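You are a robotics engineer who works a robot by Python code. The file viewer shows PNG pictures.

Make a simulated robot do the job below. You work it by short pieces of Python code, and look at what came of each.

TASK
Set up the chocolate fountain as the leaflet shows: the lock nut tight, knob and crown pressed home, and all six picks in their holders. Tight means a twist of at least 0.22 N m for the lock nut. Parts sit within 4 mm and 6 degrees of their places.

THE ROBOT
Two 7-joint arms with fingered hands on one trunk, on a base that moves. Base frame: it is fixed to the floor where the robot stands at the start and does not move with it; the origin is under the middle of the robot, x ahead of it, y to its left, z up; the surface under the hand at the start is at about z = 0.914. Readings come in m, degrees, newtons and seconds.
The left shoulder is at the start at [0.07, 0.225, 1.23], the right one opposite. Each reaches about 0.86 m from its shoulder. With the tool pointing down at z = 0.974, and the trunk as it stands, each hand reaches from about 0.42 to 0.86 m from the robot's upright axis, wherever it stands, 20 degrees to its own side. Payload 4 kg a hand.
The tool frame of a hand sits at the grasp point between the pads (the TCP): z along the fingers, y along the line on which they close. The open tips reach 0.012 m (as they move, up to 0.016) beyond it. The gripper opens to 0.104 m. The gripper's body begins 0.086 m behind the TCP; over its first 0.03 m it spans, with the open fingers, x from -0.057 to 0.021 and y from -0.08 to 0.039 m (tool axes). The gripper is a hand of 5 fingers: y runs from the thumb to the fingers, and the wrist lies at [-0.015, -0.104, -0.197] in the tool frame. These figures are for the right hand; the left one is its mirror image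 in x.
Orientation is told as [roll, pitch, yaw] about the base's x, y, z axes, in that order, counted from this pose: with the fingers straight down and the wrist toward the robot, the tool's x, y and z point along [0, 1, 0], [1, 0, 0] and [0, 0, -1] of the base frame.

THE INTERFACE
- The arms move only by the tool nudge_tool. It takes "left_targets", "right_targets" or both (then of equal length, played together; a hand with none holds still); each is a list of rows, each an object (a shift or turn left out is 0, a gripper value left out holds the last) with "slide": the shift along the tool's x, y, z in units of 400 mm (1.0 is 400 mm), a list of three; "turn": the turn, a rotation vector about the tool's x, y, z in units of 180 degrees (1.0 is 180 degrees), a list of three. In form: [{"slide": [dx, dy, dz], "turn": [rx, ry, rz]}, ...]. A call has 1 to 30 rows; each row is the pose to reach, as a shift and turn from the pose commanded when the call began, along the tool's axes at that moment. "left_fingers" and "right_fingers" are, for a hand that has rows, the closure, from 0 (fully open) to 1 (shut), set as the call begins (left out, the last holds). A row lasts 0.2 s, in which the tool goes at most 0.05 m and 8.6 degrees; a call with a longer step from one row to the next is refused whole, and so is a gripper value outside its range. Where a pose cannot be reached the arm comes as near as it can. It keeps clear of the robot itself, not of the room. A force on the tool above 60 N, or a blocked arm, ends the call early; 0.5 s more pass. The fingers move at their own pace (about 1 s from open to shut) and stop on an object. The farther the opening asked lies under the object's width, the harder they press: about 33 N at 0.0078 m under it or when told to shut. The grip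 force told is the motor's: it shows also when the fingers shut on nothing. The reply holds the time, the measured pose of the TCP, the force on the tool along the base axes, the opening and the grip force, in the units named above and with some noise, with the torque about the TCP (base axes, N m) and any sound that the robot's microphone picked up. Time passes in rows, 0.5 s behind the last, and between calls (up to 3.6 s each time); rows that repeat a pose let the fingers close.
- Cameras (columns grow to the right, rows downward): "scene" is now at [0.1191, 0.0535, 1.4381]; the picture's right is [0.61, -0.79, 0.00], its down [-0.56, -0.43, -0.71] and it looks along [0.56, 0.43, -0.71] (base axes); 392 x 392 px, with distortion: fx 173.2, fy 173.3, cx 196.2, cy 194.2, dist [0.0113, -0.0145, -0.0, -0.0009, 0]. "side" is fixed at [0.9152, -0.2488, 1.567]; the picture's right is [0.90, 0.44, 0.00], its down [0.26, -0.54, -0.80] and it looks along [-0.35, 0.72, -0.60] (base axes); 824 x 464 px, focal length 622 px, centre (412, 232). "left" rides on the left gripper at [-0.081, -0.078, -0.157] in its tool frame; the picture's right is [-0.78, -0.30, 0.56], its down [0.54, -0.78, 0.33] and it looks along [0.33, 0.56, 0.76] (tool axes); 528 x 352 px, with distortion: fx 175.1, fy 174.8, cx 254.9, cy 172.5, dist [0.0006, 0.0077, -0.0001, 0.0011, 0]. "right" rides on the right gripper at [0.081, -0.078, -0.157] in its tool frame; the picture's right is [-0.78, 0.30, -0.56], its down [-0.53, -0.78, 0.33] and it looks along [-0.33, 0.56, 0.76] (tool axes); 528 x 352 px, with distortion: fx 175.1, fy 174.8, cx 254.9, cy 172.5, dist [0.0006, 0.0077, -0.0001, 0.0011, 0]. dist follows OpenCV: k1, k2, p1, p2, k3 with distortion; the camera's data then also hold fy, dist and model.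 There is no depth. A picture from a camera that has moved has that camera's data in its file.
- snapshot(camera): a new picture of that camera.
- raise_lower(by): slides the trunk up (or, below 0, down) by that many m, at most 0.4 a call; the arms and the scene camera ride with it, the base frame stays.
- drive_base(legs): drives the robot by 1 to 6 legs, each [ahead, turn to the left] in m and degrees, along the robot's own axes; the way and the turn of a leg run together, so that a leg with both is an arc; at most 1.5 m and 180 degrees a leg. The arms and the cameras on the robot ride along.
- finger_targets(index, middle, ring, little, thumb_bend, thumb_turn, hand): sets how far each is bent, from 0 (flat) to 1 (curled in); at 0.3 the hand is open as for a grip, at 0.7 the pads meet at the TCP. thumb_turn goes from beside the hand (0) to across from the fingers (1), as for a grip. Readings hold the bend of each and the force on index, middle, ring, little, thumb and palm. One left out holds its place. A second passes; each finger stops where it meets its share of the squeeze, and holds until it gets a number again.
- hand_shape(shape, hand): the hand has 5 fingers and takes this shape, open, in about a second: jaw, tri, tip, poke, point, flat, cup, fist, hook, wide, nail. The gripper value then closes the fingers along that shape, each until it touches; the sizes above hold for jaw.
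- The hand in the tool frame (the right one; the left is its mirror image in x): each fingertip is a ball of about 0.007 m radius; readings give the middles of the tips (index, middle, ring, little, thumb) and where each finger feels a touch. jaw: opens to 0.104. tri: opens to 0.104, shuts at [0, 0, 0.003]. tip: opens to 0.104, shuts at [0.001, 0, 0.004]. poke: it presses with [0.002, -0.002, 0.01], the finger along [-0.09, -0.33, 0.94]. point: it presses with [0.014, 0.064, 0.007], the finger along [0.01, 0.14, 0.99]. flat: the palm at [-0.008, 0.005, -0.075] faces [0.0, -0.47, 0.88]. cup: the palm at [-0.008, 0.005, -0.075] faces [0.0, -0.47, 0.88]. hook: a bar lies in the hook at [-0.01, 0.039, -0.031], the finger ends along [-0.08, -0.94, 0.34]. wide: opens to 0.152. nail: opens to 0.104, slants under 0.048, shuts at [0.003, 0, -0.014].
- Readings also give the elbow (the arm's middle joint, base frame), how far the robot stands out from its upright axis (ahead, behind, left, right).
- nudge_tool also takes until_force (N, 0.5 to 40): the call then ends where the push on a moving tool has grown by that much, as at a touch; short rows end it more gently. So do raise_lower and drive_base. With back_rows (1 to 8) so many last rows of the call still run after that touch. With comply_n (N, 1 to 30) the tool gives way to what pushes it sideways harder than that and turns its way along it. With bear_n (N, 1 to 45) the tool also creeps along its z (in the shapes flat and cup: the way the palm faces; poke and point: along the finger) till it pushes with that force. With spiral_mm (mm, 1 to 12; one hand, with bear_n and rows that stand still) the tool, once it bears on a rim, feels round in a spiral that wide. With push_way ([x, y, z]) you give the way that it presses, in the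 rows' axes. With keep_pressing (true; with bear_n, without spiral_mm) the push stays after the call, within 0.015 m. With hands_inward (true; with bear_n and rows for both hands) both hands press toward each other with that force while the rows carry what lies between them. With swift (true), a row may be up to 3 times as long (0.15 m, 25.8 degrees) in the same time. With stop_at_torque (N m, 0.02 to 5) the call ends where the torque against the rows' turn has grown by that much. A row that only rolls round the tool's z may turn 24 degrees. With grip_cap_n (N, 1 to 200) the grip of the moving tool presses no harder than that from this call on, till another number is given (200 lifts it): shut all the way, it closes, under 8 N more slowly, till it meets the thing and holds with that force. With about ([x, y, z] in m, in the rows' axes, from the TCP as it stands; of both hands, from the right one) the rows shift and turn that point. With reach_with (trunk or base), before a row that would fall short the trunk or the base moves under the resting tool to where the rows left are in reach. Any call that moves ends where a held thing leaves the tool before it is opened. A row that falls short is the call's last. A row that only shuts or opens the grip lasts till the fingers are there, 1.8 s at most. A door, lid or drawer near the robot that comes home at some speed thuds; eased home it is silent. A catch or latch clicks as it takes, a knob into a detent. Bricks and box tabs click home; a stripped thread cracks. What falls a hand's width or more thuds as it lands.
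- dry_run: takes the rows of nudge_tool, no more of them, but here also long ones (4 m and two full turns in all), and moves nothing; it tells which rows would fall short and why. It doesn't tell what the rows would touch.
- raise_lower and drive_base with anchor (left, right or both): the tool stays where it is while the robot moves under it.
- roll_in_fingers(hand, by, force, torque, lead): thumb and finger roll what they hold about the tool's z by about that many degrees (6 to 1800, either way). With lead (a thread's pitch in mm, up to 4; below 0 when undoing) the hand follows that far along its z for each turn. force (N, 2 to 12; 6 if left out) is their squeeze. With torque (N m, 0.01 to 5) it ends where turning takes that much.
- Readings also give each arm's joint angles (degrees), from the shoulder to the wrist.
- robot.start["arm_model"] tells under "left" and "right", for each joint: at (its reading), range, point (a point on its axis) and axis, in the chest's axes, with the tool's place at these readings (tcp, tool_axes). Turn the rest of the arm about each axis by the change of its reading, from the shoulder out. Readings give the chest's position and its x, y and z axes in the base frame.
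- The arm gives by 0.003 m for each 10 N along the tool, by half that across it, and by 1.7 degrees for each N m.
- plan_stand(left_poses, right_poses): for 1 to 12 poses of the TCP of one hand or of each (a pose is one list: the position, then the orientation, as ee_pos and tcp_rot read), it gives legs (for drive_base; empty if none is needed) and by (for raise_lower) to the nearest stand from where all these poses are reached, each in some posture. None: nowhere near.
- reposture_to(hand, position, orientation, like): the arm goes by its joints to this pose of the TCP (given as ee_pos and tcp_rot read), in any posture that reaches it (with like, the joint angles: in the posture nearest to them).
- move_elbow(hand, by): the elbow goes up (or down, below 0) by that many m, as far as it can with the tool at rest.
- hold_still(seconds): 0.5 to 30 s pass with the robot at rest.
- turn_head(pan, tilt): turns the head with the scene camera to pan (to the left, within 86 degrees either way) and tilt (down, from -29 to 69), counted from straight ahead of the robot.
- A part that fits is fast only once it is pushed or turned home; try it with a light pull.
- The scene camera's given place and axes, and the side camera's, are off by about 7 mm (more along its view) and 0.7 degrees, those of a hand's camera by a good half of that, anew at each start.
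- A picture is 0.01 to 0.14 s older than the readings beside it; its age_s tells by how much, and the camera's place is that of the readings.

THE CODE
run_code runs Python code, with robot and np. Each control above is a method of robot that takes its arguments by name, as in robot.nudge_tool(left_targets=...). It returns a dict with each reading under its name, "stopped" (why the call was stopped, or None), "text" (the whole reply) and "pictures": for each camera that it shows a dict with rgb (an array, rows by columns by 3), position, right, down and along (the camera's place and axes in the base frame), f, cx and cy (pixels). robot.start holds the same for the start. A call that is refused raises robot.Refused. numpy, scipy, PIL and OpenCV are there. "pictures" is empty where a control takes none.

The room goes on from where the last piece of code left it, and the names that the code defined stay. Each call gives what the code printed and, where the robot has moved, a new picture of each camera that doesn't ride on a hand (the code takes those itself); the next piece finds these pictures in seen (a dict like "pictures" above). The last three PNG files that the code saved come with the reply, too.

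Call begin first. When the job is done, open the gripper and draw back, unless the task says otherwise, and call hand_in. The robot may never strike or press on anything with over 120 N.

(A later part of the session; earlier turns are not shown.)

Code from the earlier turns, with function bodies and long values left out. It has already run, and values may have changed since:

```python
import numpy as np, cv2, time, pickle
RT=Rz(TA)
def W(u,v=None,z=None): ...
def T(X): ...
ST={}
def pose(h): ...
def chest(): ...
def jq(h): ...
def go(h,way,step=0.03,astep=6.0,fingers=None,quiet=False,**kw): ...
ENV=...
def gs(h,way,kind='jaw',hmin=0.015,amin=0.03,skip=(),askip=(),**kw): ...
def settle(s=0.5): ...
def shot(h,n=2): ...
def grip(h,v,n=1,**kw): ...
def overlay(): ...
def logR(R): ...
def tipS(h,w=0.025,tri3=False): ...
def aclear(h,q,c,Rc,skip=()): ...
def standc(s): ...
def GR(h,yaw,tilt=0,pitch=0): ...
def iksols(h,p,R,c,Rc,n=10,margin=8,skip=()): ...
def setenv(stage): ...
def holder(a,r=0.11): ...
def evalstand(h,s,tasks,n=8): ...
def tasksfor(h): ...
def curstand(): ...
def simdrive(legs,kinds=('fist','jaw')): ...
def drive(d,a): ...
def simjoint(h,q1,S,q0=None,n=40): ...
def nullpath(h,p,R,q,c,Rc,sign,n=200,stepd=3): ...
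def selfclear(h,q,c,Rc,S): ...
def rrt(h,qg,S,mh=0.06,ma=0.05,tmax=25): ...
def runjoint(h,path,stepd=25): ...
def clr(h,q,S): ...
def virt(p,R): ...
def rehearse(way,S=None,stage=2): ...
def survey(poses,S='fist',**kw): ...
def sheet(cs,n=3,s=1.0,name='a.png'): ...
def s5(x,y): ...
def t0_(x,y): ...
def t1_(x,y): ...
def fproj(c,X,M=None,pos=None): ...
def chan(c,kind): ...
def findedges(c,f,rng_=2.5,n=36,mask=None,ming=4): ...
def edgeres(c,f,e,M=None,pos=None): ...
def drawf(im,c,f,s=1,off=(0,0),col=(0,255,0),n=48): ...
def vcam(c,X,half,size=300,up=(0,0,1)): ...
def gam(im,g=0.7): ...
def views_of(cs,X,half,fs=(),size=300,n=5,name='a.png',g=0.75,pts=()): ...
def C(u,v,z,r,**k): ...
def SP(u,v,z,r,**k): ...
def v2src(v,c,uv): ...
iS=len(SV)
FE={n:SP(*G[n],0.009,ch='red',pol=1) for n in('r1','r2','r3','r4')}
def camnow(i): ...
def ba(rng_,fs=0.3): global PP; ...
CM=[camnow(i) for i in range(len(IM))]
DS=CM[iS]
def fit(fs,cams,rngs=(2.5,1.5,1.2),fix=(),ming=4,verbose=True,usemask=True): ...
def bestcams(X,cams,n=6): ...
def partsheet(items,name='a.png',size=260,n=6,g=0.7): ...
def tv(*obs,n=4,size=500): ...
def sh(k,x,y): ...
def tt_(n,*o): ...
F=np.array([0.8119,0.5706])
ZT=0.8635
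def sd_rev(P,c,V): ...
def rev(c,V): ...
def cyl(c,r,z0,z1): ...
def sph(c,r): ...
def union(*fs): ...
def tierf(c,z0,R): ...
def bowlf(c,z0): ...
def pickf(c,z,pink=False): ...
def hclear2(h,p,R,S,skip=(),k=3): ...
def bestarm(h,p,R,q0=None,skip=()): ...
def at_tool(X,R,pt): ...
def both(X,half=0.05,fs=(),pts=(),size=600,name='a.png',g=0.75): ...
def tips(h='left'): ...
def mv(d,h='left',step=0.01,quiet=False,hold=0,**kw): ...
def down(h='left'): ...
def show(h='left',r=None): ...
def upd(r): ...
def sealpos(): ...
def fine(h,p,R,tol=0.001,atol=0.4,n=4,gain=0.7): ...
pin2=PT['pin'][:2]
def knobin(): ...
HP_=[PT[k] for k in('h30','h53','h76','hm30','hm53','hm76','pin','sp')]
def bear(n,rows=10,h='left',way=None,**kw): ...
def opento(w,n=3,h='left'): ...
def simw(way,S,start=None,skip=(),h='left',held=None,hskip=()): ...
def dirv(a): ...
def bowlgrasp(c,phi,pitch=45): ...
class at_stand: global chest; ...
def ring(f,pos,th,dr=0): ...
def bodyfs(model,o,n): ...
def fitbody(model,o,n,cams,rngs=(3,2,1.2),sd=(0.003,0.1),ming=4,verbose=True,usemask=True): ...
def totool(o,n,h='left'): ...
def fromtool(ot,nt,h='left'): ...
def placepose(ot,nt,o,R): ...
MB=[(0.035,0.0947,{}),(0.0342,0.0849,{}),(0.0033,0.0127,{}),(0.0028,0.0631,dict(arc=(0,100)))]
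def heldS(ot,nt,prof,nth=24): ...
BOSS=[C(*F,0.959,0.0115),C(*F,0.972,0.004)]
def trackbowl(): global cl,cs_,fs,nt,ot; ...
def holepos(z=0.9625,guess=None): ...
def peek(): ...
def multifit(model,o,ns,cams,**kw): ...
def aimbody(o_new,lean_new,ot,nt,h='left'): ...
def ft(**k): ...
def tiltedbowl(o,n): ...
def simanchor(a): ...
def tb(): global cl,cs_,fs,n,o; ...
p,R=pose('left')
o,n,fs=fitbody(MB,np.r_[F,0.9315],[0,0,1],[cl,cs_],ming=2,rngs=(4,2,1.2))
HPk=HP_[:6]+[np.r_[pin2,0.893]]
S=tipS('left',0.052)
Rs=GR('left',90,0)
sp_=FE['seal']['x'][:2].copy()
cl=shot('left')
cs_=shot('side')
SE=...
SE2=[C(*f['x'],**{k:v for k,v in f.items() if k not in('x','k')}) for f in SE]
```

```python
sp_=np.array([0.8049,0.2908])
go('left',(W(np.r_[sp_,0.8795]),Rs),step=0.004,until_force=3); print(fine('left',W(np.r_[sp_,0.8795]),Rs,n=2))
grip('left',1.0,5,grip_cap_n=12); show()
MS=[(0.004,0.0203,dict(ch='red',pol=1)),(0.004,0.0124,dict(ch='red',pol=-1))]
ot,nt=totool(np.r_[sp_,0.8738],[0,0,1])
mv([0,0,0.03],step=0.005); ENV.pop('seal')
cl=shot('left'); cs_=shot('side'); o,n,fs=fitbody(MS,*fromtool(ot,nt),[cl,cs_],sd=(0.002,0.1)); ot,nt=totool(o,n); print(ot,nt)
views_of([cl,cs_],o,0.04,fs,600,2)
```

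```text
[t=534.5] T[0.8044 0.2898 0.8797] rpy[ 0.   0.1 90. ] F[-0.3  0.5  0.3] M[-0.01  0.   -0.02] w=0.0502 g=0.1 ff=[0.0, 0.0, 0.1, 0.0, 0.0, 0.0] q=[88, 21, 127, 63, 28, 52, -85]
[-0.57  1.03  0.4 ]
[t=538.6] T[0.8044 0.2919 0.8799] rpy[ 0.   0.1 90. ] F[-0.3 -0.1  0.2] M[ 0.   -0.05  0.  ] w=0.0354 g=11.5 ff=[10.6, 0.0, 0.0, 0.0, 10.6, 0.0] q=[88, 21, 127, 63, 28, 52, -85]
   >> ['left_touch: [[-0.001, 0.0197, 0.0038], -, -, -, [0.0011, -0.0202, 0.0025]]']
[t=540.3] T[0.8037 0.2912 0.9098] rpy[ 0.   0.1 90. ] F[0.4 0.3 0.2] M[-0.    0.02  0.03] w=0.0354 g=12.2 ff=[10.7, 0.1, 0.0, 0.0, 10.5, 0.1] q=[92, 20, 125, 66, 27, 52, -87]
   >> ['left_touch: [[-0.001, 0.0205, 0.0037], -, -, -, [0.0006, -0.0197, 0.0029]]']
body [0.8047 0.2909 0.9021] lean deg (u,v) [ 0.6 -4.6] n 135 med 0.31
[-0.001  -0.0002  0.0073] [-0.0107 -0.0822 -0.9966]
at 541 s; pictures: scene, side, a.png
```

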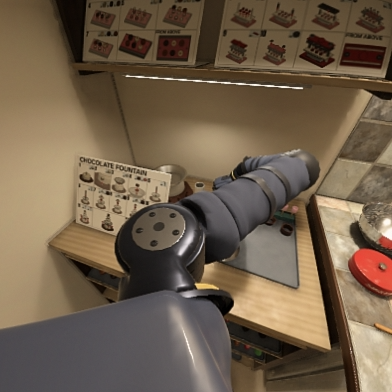

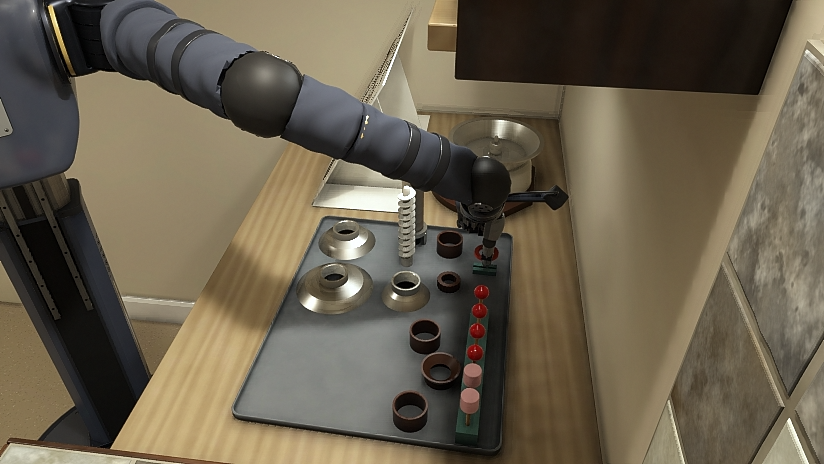

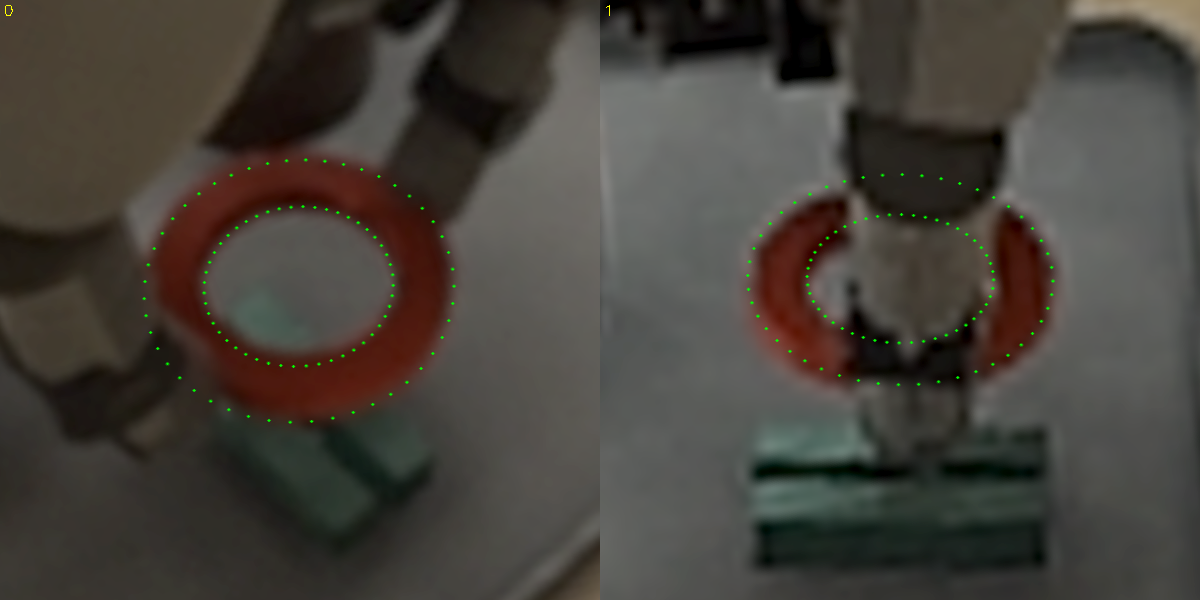

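```python
S=tipS('left',0.04); Rs=GR('left',90,0); ot=np.array([-0.0005,0.0002,0.006]); nt=np.array([0,0,-1.])
gs('left',[(W(np.r_[sp_,1.0]),Rs),(W(np.r_[F,1.01]),Rs),(W(np.r_[F,0.99]),Rs)],S,step=0.02); print(fine('left',W(np.r_[F,0.985]),Rs,n=1))
cl=shot('left'); cs_=shot('side')
def bowlapp(c):
    fs=[C(*F,0.9315+z,r,**k) for z,r,k in MB if r>0.02]; fit(fs,[c],rngs=(3,1.5),fix=[(k,j) for k in range(3) for j in(2,3)],ming=2,verbose=False); return fs
bf=bowlapp(cl); print(bf[0]['x'][:2]-F); o,n=fromtool(ot,nt); print(o[:2]-F)
views_of([cl,cs_],np.r_[F,0.968],0.04,bodyfs(MS,o,n)+BOSS,750,2)
```

```text
[t=546.0] T[0.81   0.5718 0.9908] rpy[ 0.2 -0.3 90.5] F[ 0.3 -0.3 -0.8] M[-0.   -0.01 -0.01] w=0.0357 g=12.1 ff=[10.6, 0.0, 0.0, 0.0, 10.4, 0.1] q=[108, 51, 114, 62, 21, 43, -111]
   >> ['left_touch: [[-0.0006, 0.0198, 0.0033], -, -, -, [0.0004, -0.0198, 0.0026]]']
   sim ((0.0194, 'boss', 28), (0.0682, 'shelf', 8), np.float64(0.0), array([ 108.,   51.,  114.,   62.,   21.,   42., -112.])) now arm (0.0799, 'shelf', 8)
[ 2.26 -1.14  0.2 ]
[-0.0006  0.0003]
[ 0.0026 -0.001 ]
at 549 s; pictures: scene, side, a.png
```

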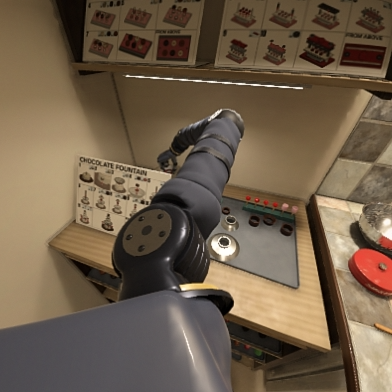

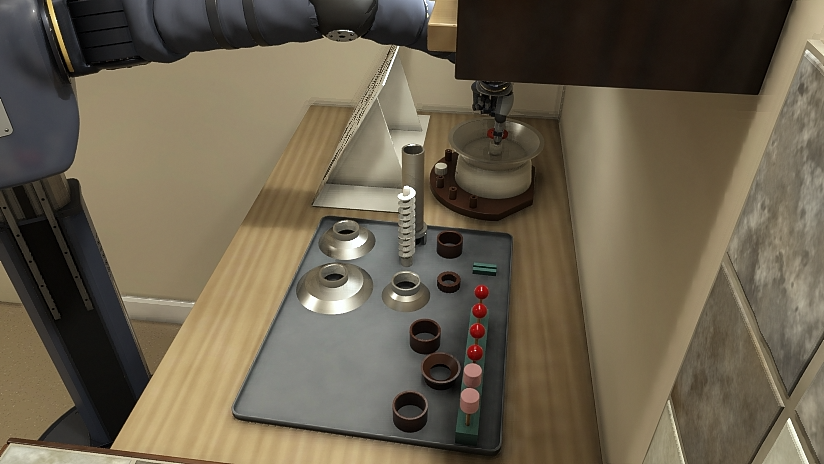

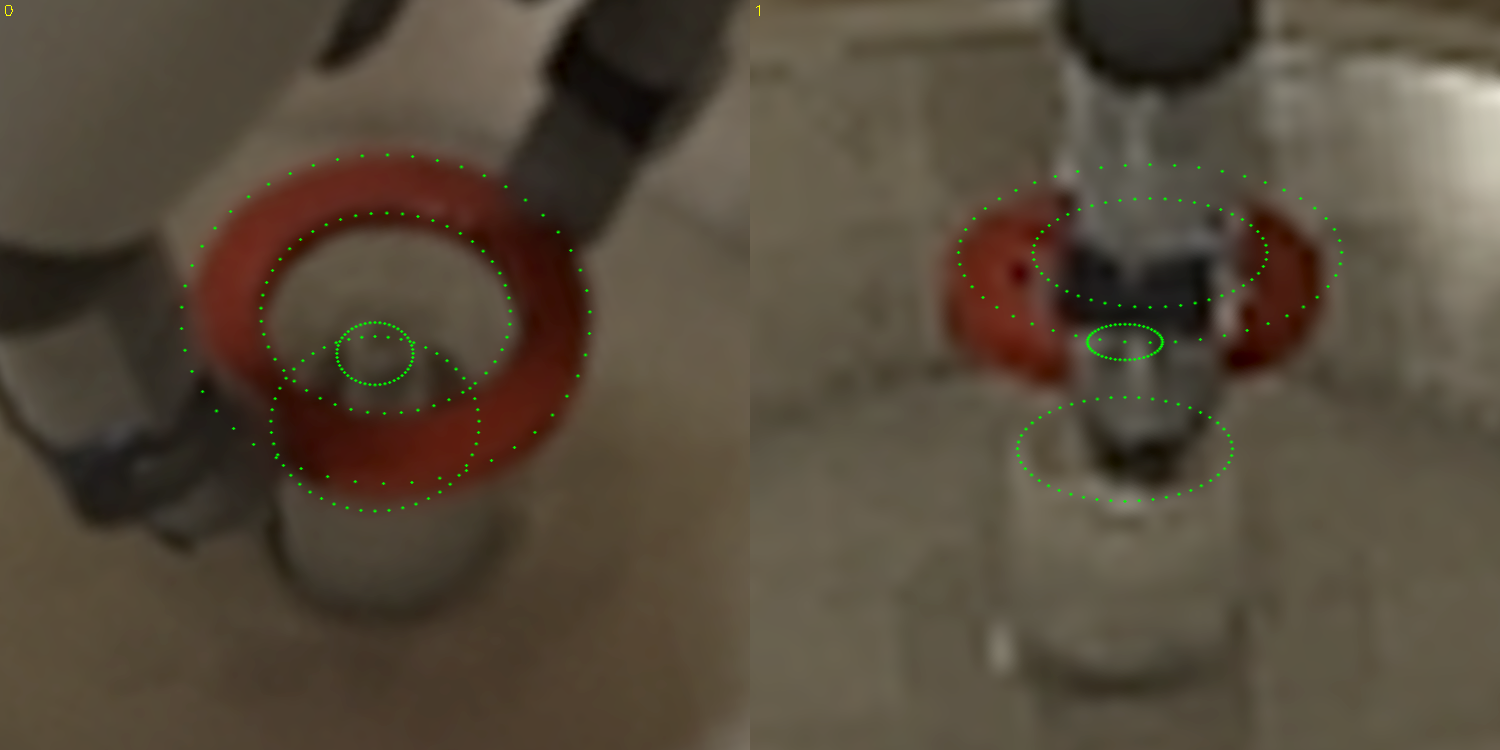

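View /workdir/runs/start0/helpers.py

```text
     1	
     2	import numpy as np, cv2, time, pickle
     3	from PIL import Image
     4	from scipy.spatial.transform import Rotation as Rot
     5	np.set_printoptions(precision=4, suppress=True, linewidth=160)
     6	R0=np.array([[0,1,0],[1,0,0],[0,0,-1.]])
     7	def rpy2R(rpy): return Rot.from_euler('xyz',rpy,degrees=True).as_matrix()@R0
     8	def R2rpy(R): return Rot.from_matrix(R@R0.T).as_euler('xyz',degrees=True)
     9	def Rz(a): return Rot.from_euler('z',a,degrees=True).as_matrix()
    10	def Rx(a): return Rot.from_euler('x',a,degrees=True).as_matrix()
    11	def Ry(a): return Rot.from_euler('y',a,degrees=True).as_matrix()
    12	def unit(v): v=np.array(v,float); return v/np.linalg.norm(v)
    13	def camK(p): return np.array([[p['f'],0,p['cx']],[0,p.get('fy',p['f']),p['cy']],[0,0,1.]])
    14	def camD(p): return np.array(p.get('dist',np.zeros(5)),float)
    15	def camR(p):
    16	    M=np.array([p['right'],p['down'],p['along']],float).T
    17	    u,s,vt=np.linalg.svd(M); return u@vt
    18	def ray(p,uv):
    19	    x=cv2.undistortPoints(np.array([[uv]],float),camK(p),camD(p))[0,0]
    20	    return np.array(p['position'],float), unit(camR(p)@np.array([x[0],x[1],1]))
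    21	def proj(p,X):
    22	    X=np.atleast_2d(np.array(X,float)); Xc=(X-np.array(p['position']))@camR(p)
    23	    uv,_=cv2.projectPoints(Xc,np.zeros(3),np.zeros(3),camK(p),camD(p))
    24	    return uv[:,0,:]
    25	def onz(p,uv,z):
    26	    o,d=ray(p,uv); return o+d*(z-o[2])/d[2]
    27	def tri(*obs):
    28	    A=np.zeros((3,3)); b=np.zeros(3); rs=[]
    29	    for p,uv in obs:
    30	        o,d=ray(p,uv); M=np.eye(3)-np.outer(d,d); A+=M; b+=M@o; rs.append((o,M))
    31	    X=np.linalg.solve(A,b)
    32	    return X,np.array([np.linalg.norm(M@(X-o)) for o,M in rs])
    33	def save(p,name,s=1,crop=None):
    34	    im=p['rgb'] if isinstance(p,dict) else p
    35	    if crop: im=im[crop[1]:crop[3],crop[0]:crop[2]]
    36	    im=cv2.resize(np.ascontiguousarray(im),None,fx=s,fy=s,interpolation=cv2.INTER_CUBIC)
    37	    Image.fromarray(im).save(name)
    38	
```

```python
import inspect
import subprocess
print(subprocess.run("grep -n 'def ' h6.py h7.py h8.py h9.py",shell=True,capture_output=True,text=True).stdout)
print(GR('left',90,0).round(3), (RT.T@GR('left',90,0)).round(3), (RT.T@GR('left',90,30)).round(3),(RT.T@GR('left',90,0,30)).round(3),sep='\n')
print(tipS('left',0.04).round(4))
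cl,cs_=both(np.r_[F,0.97],0.05,BOSS)
show()
```

```text
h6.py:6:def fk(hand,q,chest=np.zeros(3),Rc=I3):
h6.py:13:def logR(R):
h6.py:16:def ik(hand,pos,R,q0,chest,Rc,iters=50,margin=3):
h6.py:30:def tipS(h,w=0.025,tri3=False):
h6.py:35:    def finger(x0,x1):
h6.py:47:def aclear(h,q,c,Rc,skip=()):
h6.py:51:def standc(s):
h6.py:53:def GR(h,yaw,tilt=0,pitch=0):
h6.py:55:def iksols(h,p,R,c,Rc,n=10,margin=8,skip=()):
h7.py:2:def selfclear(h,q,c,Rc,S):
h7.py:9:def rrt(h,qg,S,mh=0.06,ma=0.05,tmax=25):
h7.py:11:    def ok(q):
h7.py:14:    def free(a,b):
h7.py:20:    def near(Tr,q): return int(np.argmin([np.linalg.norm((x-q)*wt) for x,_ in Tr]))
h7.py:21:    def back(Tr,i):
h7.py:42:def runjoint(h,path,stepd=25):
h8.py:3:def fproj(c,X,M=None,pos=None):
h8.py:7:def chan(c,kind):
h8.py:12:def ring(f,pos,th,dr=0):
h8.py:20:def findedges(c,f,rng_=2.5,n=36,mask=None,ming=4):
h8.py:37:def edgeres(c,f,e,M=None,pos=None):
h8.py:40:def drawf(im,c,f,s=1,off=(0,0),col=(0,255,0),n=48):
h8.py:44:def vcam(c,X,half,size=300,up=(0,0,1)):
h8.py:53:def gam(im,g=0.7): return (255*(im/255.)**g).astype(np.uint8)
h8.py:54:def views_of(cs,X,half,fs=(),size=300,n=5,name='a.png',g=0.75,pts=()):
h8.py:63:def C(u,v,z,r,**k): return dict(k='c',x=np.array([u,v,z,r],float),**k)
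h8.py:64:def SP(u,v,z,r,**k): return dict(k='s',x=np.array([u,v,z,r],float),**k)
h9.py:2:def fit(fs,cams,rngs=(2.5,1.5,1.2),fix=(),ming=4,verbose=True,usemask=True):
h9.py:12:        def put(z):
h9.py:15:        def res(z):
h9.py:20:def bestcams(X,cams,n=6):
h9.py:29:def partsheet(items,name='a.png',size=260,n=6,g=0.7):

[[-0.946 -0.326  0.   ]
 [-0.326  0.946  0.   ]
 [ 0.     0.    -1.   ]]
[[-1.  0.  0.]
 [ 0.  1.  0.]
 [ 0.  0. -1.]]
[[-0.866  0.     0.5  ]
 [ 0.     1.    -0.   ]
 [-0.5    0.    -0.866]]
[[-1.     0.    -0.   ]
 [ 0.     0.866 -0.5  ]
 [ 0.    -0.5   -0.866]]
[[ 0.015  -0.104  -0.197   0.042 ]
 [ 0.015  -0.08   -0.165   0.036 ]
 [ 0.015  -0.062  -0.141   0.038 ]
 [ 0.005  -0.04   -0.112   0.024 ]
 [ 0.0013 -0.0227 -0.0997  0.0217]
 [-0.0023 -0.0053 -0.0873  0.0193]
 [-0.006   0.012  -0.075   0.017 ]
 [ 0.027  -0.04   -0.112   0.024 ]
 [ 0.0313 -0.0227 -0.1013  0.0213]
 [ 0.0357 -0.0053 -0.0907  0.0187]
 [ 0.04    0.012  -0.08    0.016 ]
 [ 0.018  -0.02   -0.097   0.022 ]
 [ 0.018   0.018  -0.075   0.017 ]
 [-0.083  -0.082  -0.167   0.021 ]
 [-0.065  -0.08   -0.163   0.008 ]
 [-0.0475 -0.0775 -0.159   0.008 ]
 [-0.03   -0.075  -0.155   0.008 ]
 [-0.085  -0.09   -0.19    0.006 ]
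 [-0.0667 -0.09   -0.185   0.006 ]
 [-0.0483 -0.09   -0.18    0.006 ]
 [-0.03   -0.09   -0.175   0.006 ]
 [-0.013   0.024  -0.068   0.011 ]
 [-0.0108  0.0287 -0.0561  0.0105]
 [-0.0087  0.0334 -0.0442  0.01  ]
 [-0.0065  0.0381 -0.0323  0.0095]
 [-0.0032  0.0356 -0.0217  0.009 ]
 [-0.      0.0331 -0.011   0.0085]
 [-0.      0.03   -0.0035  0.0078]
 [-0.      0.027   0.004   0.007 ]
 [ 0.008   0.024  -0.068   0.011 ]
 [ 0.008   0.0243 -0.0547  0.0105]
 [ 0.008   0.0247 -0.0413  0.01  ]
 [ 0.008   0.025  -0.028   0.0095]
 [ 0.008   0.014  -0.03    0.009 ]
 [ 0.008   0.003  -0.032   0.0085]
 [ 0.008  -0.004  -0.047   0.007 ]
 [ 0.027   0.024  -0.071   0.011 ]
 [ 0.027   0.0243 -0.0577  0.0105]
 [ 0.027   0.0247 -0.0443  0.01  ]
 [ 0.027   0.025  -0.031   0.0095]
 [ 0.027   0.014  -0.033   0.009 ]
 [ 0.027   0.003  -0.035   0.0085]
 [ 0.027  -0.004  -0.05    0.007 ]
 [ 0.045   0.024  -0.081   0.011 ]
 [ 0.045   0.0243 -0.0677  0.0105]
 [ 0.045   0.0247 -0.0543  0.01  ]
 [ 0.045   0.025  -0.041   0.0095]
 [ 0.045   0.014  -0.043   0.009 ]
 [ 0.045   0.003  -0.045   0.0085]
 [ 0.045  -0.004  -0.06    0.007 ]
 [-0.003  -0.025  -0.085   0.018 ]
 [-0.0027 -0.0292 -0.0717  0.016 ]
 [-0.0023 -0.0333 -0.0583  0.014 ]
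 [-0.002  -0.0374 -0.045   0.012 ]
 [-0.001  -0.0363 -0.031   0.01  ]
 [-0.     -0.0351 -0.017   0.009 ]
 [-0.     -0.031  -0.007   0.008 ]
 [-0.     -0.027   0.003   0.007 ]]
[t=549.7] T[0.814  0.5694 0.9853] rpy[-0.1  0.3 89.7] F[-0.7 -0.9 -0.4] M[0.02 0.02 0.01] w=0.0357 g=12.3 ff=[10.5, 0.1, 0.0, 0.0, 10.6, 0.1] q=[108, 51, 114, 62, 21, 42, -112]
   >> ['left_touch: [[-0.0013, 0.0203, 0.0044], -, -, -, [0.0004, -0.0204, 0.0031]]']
at 550 s; pictures: scene, side, a.png
```

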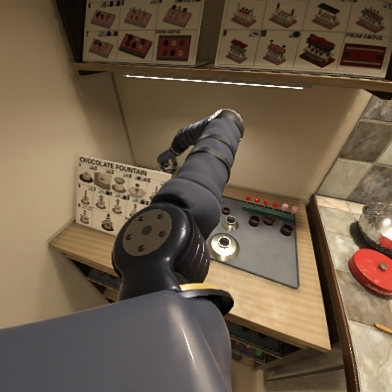

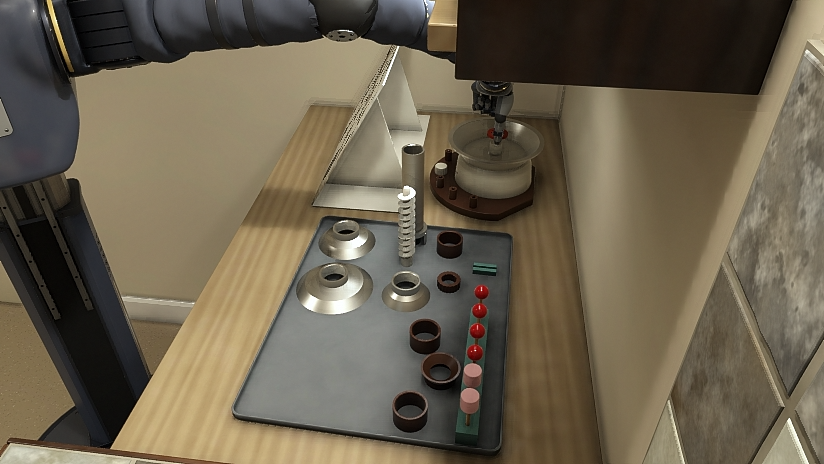

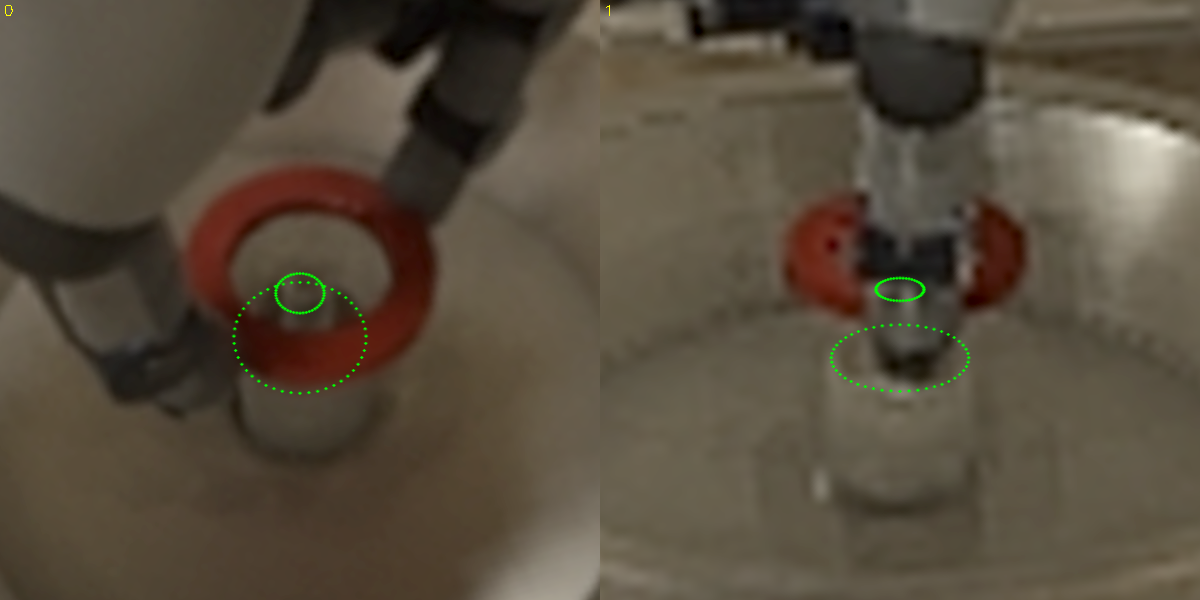

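```python
mv([-0.0012,-0.0003,-0.016],step=0.004,until_force=2.5)
cl,cs_=both(np.r_[F,0.96],0.04,BOSS)
show()
```

```text
[t=551.1] T[0.8117 0.5692 0.9697] rpy[-0.1  0.3 89.7] F[ 0.3 -0.2 -0.1] M[0.02 0.02 0.  ] w=0.0355 g=12.1 ff=[10.7, 0.0, 0.0, 0.0, 10.7, 0.1] q=[105, 52, 117, 61, 21, 41, -111]
   >> ['left_touch: [[-0.0016, 0.0196, 0.0038], -, -, -, [0.0002, -0.0196, 0.0038]]']
[t=552.1] T[0.812  0.5689 0.9695] rpy[-0.1  0.3 89.7] F[ 0.4 -0.   0.1] M[0. 0. 0.] w=0.0355 g=11.5 ff=[10.7, 0.1, 0.0, 0.0, 10.8, 0.0] q=[105, 52, 117, 61, 21, 41, -111]
   >> ['left_touch: [[-0.0013, 0.0204, 0.0044], -, -, -, [0.0001, -0.0198, 0.0034]]']
at 552 s; pictures: scene, side, a.png
```

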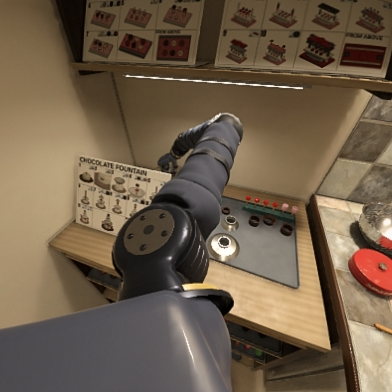

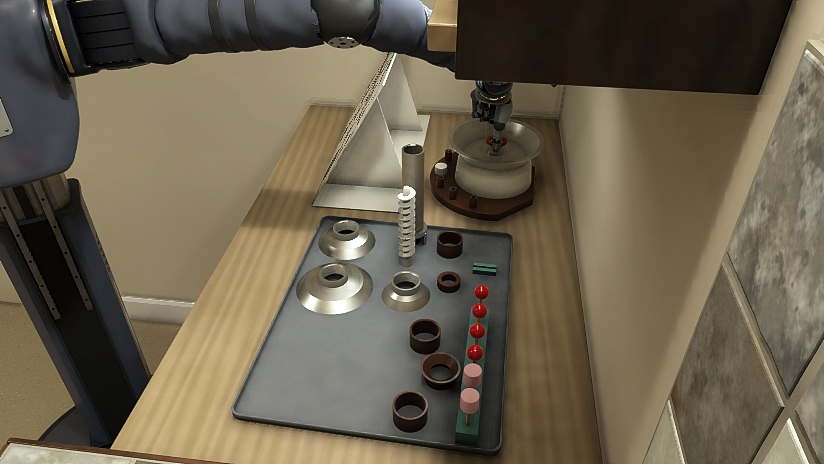

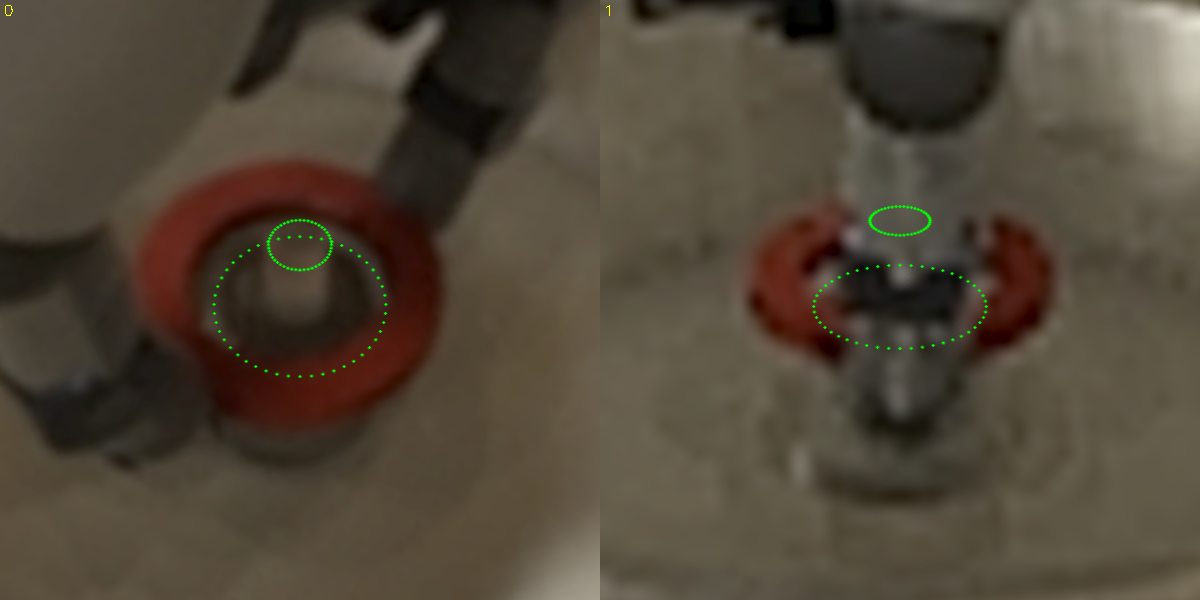

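```python
mv([-0.0002,0.0014,-0.001],hold=1)
r=mv([0,0,-0.0125],step=0.002,until_force=2.0)
cl,cs_=both(np.r_[F,0.95],0.04,BOSS)
show()
```

```text
[t=552.8] T[0.8118 0.5707 0.9696] rpy[-0.1  0.3 89.7] F[-0.9  1.  -0.4] M[ 0.02  0.02 -0.01] w=0.0355 g=12.1 ff=[10.7, 0.0, 0.0, 0.0, 10.7, 0.0] q=[105, 52, 117, 61, 21, 41, -111]
   >> ['left_touch: [[-0.0011, 0.0195, 0.0041], -, -, -, [0.0002, -0.0202, 0.0034]]']
[t=554.6] T[0.8121 0.5699 0.9563] rpy[-0.1  0.3 89.7] F[ 0.3 -0.6 -0.7] M[-0.01  0.    0.  ] w=0.0355 g=12.5 ff=[10.8, 0.1, 0.0, 0.0, 10.7, 0.0] q=[103, 53, 119, 60, 21, 40, -110]
   >> ['left_touch: [[-0.0007, 0.0202, 0.0041], -, -, -, [0.0009, -0.0204, 0.0031]]']
[t=555.6] T[0.812  0.5699 0.9563] rpy[-0.1  0.3 89.7] F[-0.8 -0.1  0.2] M[-0.01  0.    0.04] w=0.0355 g=11.8 ff=[10.8, 0.0, 0.0, 0.0, 10.9, 0.1] q=[103, 53, 119, 60, 21, 40, -110]
   >> ['left_touch: [[-0.001, 0.0202, 0.0042], -, -, -, [0.0009, -0.0195, 0.003]]']
at 556 s; pictures: scene, side, a.png
```

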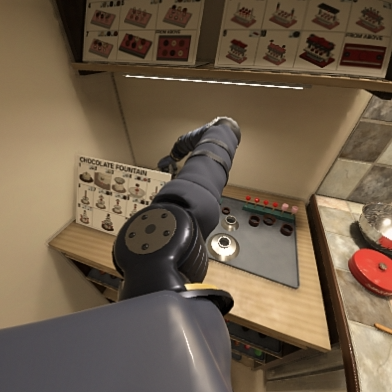

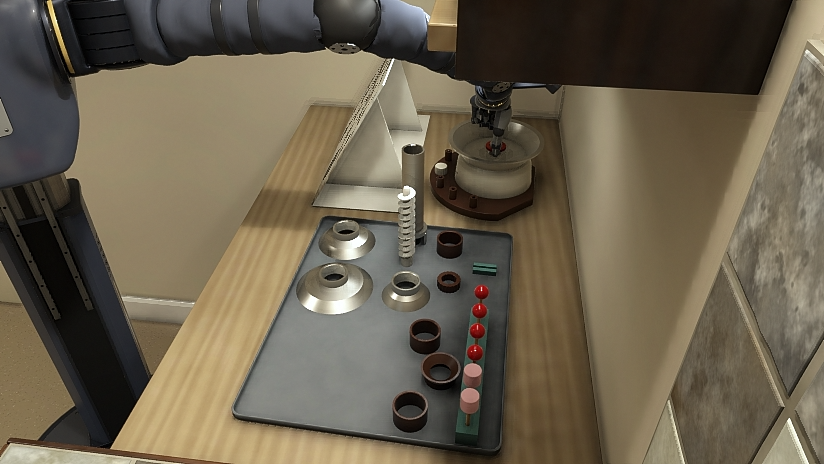

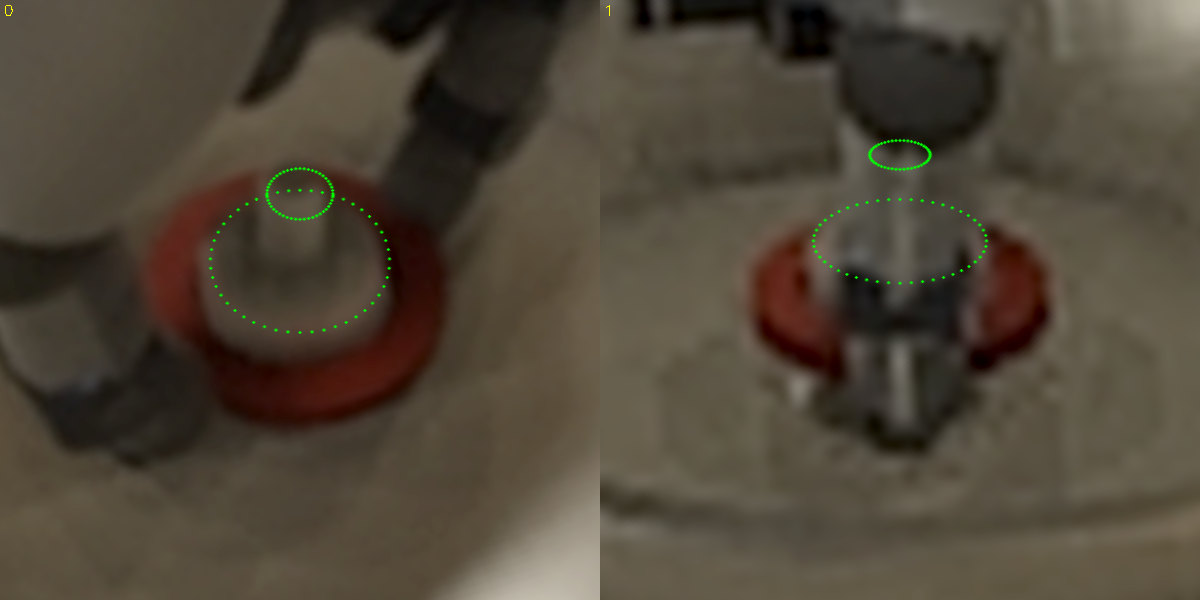

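```python
r=mv([0,0,-0.012],step=0.0015,until_force=2.0)
settle(); show()
if r['stopped']: mv([0,0,0.001])
cl,cs_=both(np.r_[F,0.945],0.04,BOSS)
```

```text
[t=557.2] T[0.8119 0.5698 0.9521] rpy[-0.1  0.3 89.7] F[-0.2 -1.2  0.8] M[0.02 0.   0.01] w=0.0355 g=11.5 ff=[11.5, 0.1, 0.1, 0.0, 10.8, 0.0] q=[102, 53, 120, 60, 21, 40, -110]
   >> ['left_touch: [[-0.0006, 0.0193, 0.0043], -, -, -, [0.0001, -0.0198, 0.0036]]', "stopped in row 5 (left hand): the force on the tool changed by as much as was asked; the commanded pose now lies on the row's line, as far along as the tool got"]
[t=557.7] T[0.8118 0.5699 0.9521] rpy[-0.1  0.3 89.7] F[-0.1  0.3  0.2] M[0.03 0.01 0.01] w=0.0355 g=11.8 ff=[11.7, 0.0, 0.0, 0.1, 11.0, 0.0] q=[102, 53, 120, 60, 21, 40, -110]
   >> ['left_touch: [[-0.0012, 0.0206, 0.0033], -, -, -, [0.001, -0.02, 0.0028]]']
[t=558.1] T[0.8123 0.5694 0.9522] rpy[-0.1  0.3 89.7] F[ 0.3  0.4 -0.8] M[-0.03  0.01  0.01] w=0.0355 g=12.1 ff=[10.9, 0.1, 0.0, 0.0, 10.8, 0.0] q=[102, 53, 120, 60, 21, 40, -110]
   >> ['left_touch: [[-0.001, 0.02, 0.0041], -, -, -, [0.0007, -0.0201, 0.0027]]']
at 559 s; pictures: scene, side, a.png
```

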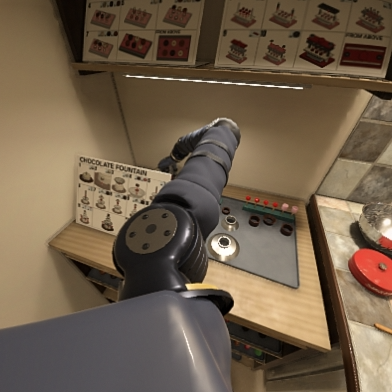

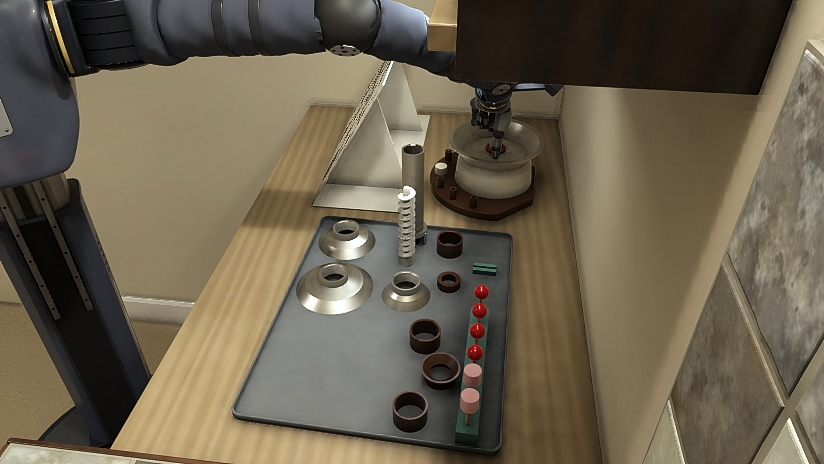

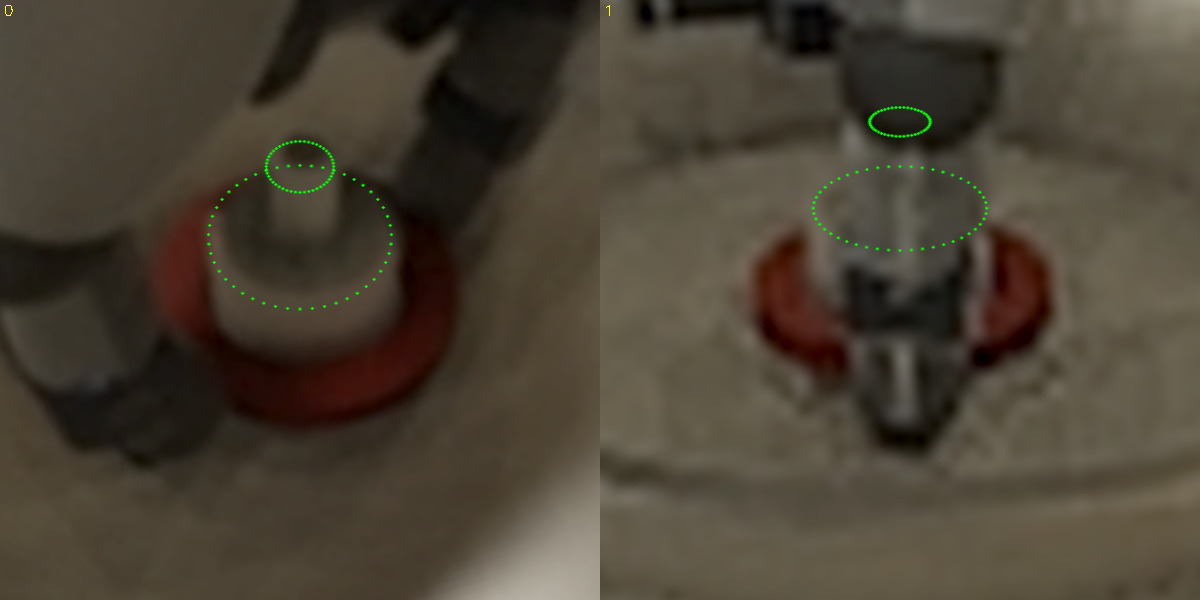

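```python
mv([0,0,0.002],quiet=True)
opento(0.052,4); show()
mv([0,0,0.04],step=0.01)
cl,cs_=both(np.r_[F,0.945],0.04,BOSS+[C(F[0],F[1],0.939,0.0203)])
```

```text
[t=561.5] T[0.8116 0.5703 0.954 ] rpy[-0.1  0.3 89.7] F[0.6 0.3 0.1] M[0.01 0.03 0.01] w=0.0508 g=0.2 ff=[0.0, 0.1, 0.0, 0.1, 0.1, 0.1] q=[102, 53, 120, 60, 21, 40, -110]
[t=562.9] T[0.8131 0.569  0.9956] rpy[-0.1  0.3 89.7] F[0.4 0.8 0. ] M[-0.01 -0.01  0.02] w=0.0508 g=0.0 ff=[0.0, 0.0, 0.0, 0.1, 0.0, 0.0] q=[110, 51, 113, 62, 21, 42, -112]
at 564 s; pictures: scene, side, a.png
```

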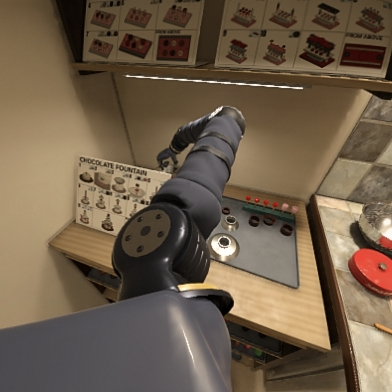

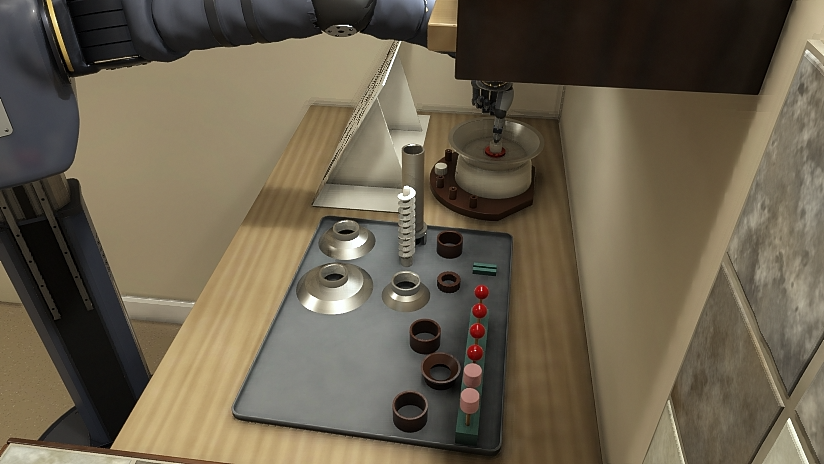

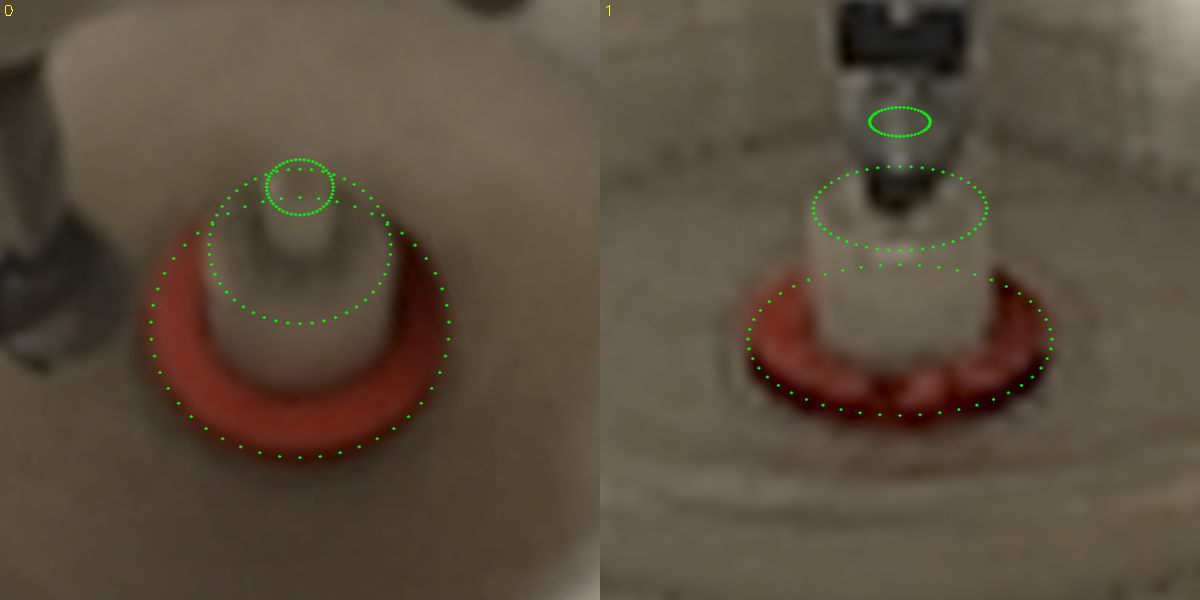

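```python
ENV['seal']=cyl(F,0.0206,0.935,0.939)
print(list(ENV))
NUT=np.array([0.7462,0.2472]); ENV['nut']=cyl(NUT,0.019,ZT,0.878)
S=tipS('left',0.056)
for yaw in(70,80,90,100,110):
    R=GR('left',yaw,0); p=W(NUT[0],NUT[1],0.880)
    print(yaw,hclear2('left',p,R,S,('nut','tray','table')),bestarm('left',p,R))
R=GR('left',90,0)
way=[(W(0.812,0.57,1.0),R),(W(0.80,0.43,1.0),R),(W(0.785,0.30,0.98),R),(W(NUT[0]+0.01,NUT[1],0.94),R),(W(NUT[0],NUT[1],0.91),R)]
simw(way,S)
```

```text
['table', 'tray', 'back', 'lwall', 'shelf', 'counter', 'cstuff', 'towel', 'leaflet', 'plate', 'dome', 'boss', 'holders', 'tube', 'auger', 'rack', 'crown', 'nut', 'sA', 'sB', 'sC', 'tS', 'tM', 'tL', 'r1', 'r2', 'r3', 'r4', 'p1', 'p2', 'knob', 'bowl', 'seal']
70 [(13.3, 'tS', 57), (17.3, 'auger', 43), (27.7, 'sA', 26)] ((0.0982, 'auger', 17), array([ 96.,   9., 132.,  87.,  26.,  27., -98.]), np.float64(0.0002))
80 [(13.8, 'auger', 43), (18.1, 'tS', 57), (24.2, 'sA', 26)] ((0.1084, 'auger', 17), array([ 94.,   9., 130.,  83.,  27.,  37., -90.]), np.float64(0.0001))
90 [(13.6, 'auger', 43), (22.5, 'sA', 26), (23.4, 'tS', 57)] ((0.1075, 'r2', 17), array([ 92.,  10., 129.,  77.,  28.,  46., -82.]), np.float64(0.0001))
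100 [(16.9, 'auger', 43), (22.8, 'sA', 26), (22.9, 'tS', 48)] ((0.1005, 'r2', 17), array([ 91.,  13., 128.,  72.,  29.,  55., -75.]), np.float64(0.0))
110 [(20.8, 'tS', 47), (22.7, 'auger', 43), (24.6, 'sA', 25)] ((0.0955, 'r1', 17), array([ 90.,  15., 128.,  66.,  31.,  64., -67.]), np.float64(0.0))
[0.812 0.57  1.   ] hand (0.0311, 'boss', 28) arm (0.0736, 'shelf') obj (9,) err 0.0 [110, 51, 112, 62, 21, 43, -112] min|q6| 43
[0.8  0.43 1.  ] hand (0.016, 'boss', 28) arm (0.0725, 'shelf') obj (9,) err 0.0002 [108, 31, 116, 76, 22, 44, -103] min|q6| 42
[0.785 0.3   0.98 ] hand (0.0286, 'bowl', 28) arm (0.083, 'shelf') obj (9,) err 0.0002 [103, 16, 120, 78, 25, 51, -92] min|q6| 45
[0.756 0.247 0.94 ] hand (0.0219, 'auger', 43) arm (0.1198, 'shelf') obj (9,) err 0.0002 [99, 9, 124, 80, 27, 50, -86] min|q6| 50
[0.746 0.247 0.91 ] hand (0.0136, 'auger', 43) arm (0.1302, 'auger') obj (9,) err 0.0001 [96, 9, 127, 80, 28, 48, -85] min|q6| 48
at 564 s; pictures: none, as the robot has not moved
```

```python
R=GR('left',100,0)
opento(0.056)
way=[(W(0.812,0.57,1.01),GR('left',90,0)),(W(0.80,0.43,1.01),GR('left',90,0)),(W(0.785,0.30,0.98),GR('left',95,0)),(W(NUT[0]+0.01,NUT[1],0.94),R),(W(NUT[0],NUT[1],0.912),R)]
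gs('left',way,S,hmin=0.012,step=0.02)
fs=[C(NUT[0],NUT[1],0.8775,0.019),C(NUT[0],NUT[1],0.8775,0.0122)]
cl,cs_=both(np.r_[NUT,0.872],0.04,fs)
```

```text
[t=569.6] T[0.7449 0.2472 0.9087] rpy[  0.   -0.5 100.1] F[0.3 0.9 0.5] M[-0.01 -0.01  0.01] w=0.055 g=0.0 ff=[0.0, 0.1, 0.0, 0.1, 0.0, 0.1] q=[94, 11, 125, 75, 30, 57, -77]
   sim ((0.0169, 'auger', 43), (0.0673, 'shelf', 8), np.float64(0.0), array([ 94.,  11., 125.,  75.,  30.,  57., -78.])) now arm (0.1273, 'r2', 17)
at 571 s; pictures: scene, side, a.png
```

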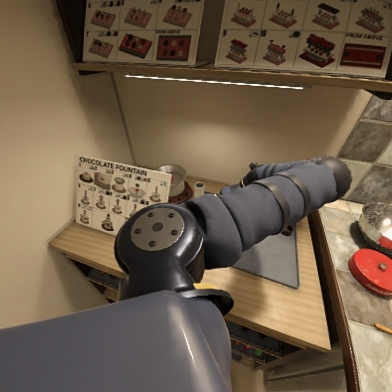

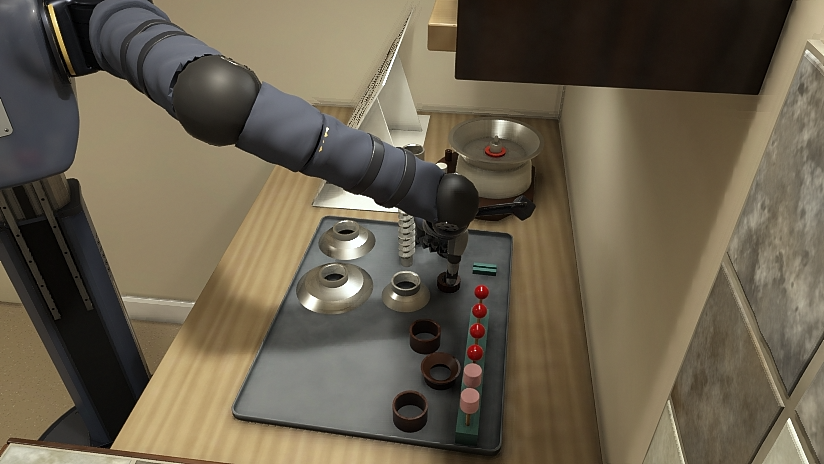

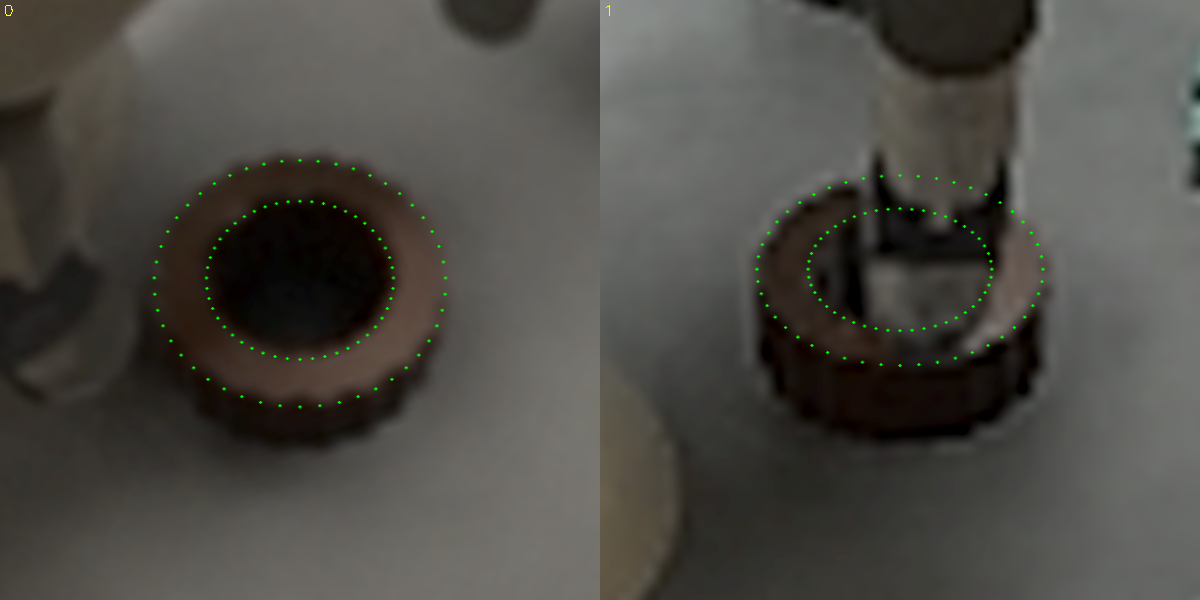

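```python
R=GR('left',100,0)
print(fine('left',W(NUT[0],NUT[1],0.895),R))
r=mv([0,0,-0.0165],step=0.002,until_force=2.0)
settle(); show(); print(tips())
cl,cs_=both(np.r_[NUT,0.872],0.04,fs)
```

```text
[-0.56  0.12  0.5 ]
[t=574.5] T[0.7459 0.2482 0.8812] rpy[-0.   0.1 99.9] F[-0.3  0.2 -0.6] M[-0.02  0.02 -0.02] w=0.055 g=0.0 ff=[0.0, 0.0, 0.1, 0.0, 0.1, 0.0] q=[90, 12, 127, 72, 31, 56, -76]
[t=575.0] T[0.746  0.2484 0.8816] rpy[-0.   0.1 99.9] F[-0.  -1.   0.1] M[-0.01 -0.02  0.  ] w=0.055 g=0.0 ff=[0.2, 0.1, 0.1, 0.1, 0.0, 0.1] q=[90, 12, 127, 72, 31, 56, -76]
[[0.7409 0.2824 0.8777]
 [0.7385 0.2432 0.9298]
 [0.7225 0.2375 0.9365]
 [0.7116 0.2342 0.9427]
 [0.7527 0.2131 0.8781]]
at 576 s; pictures: scene, side, a.png
```

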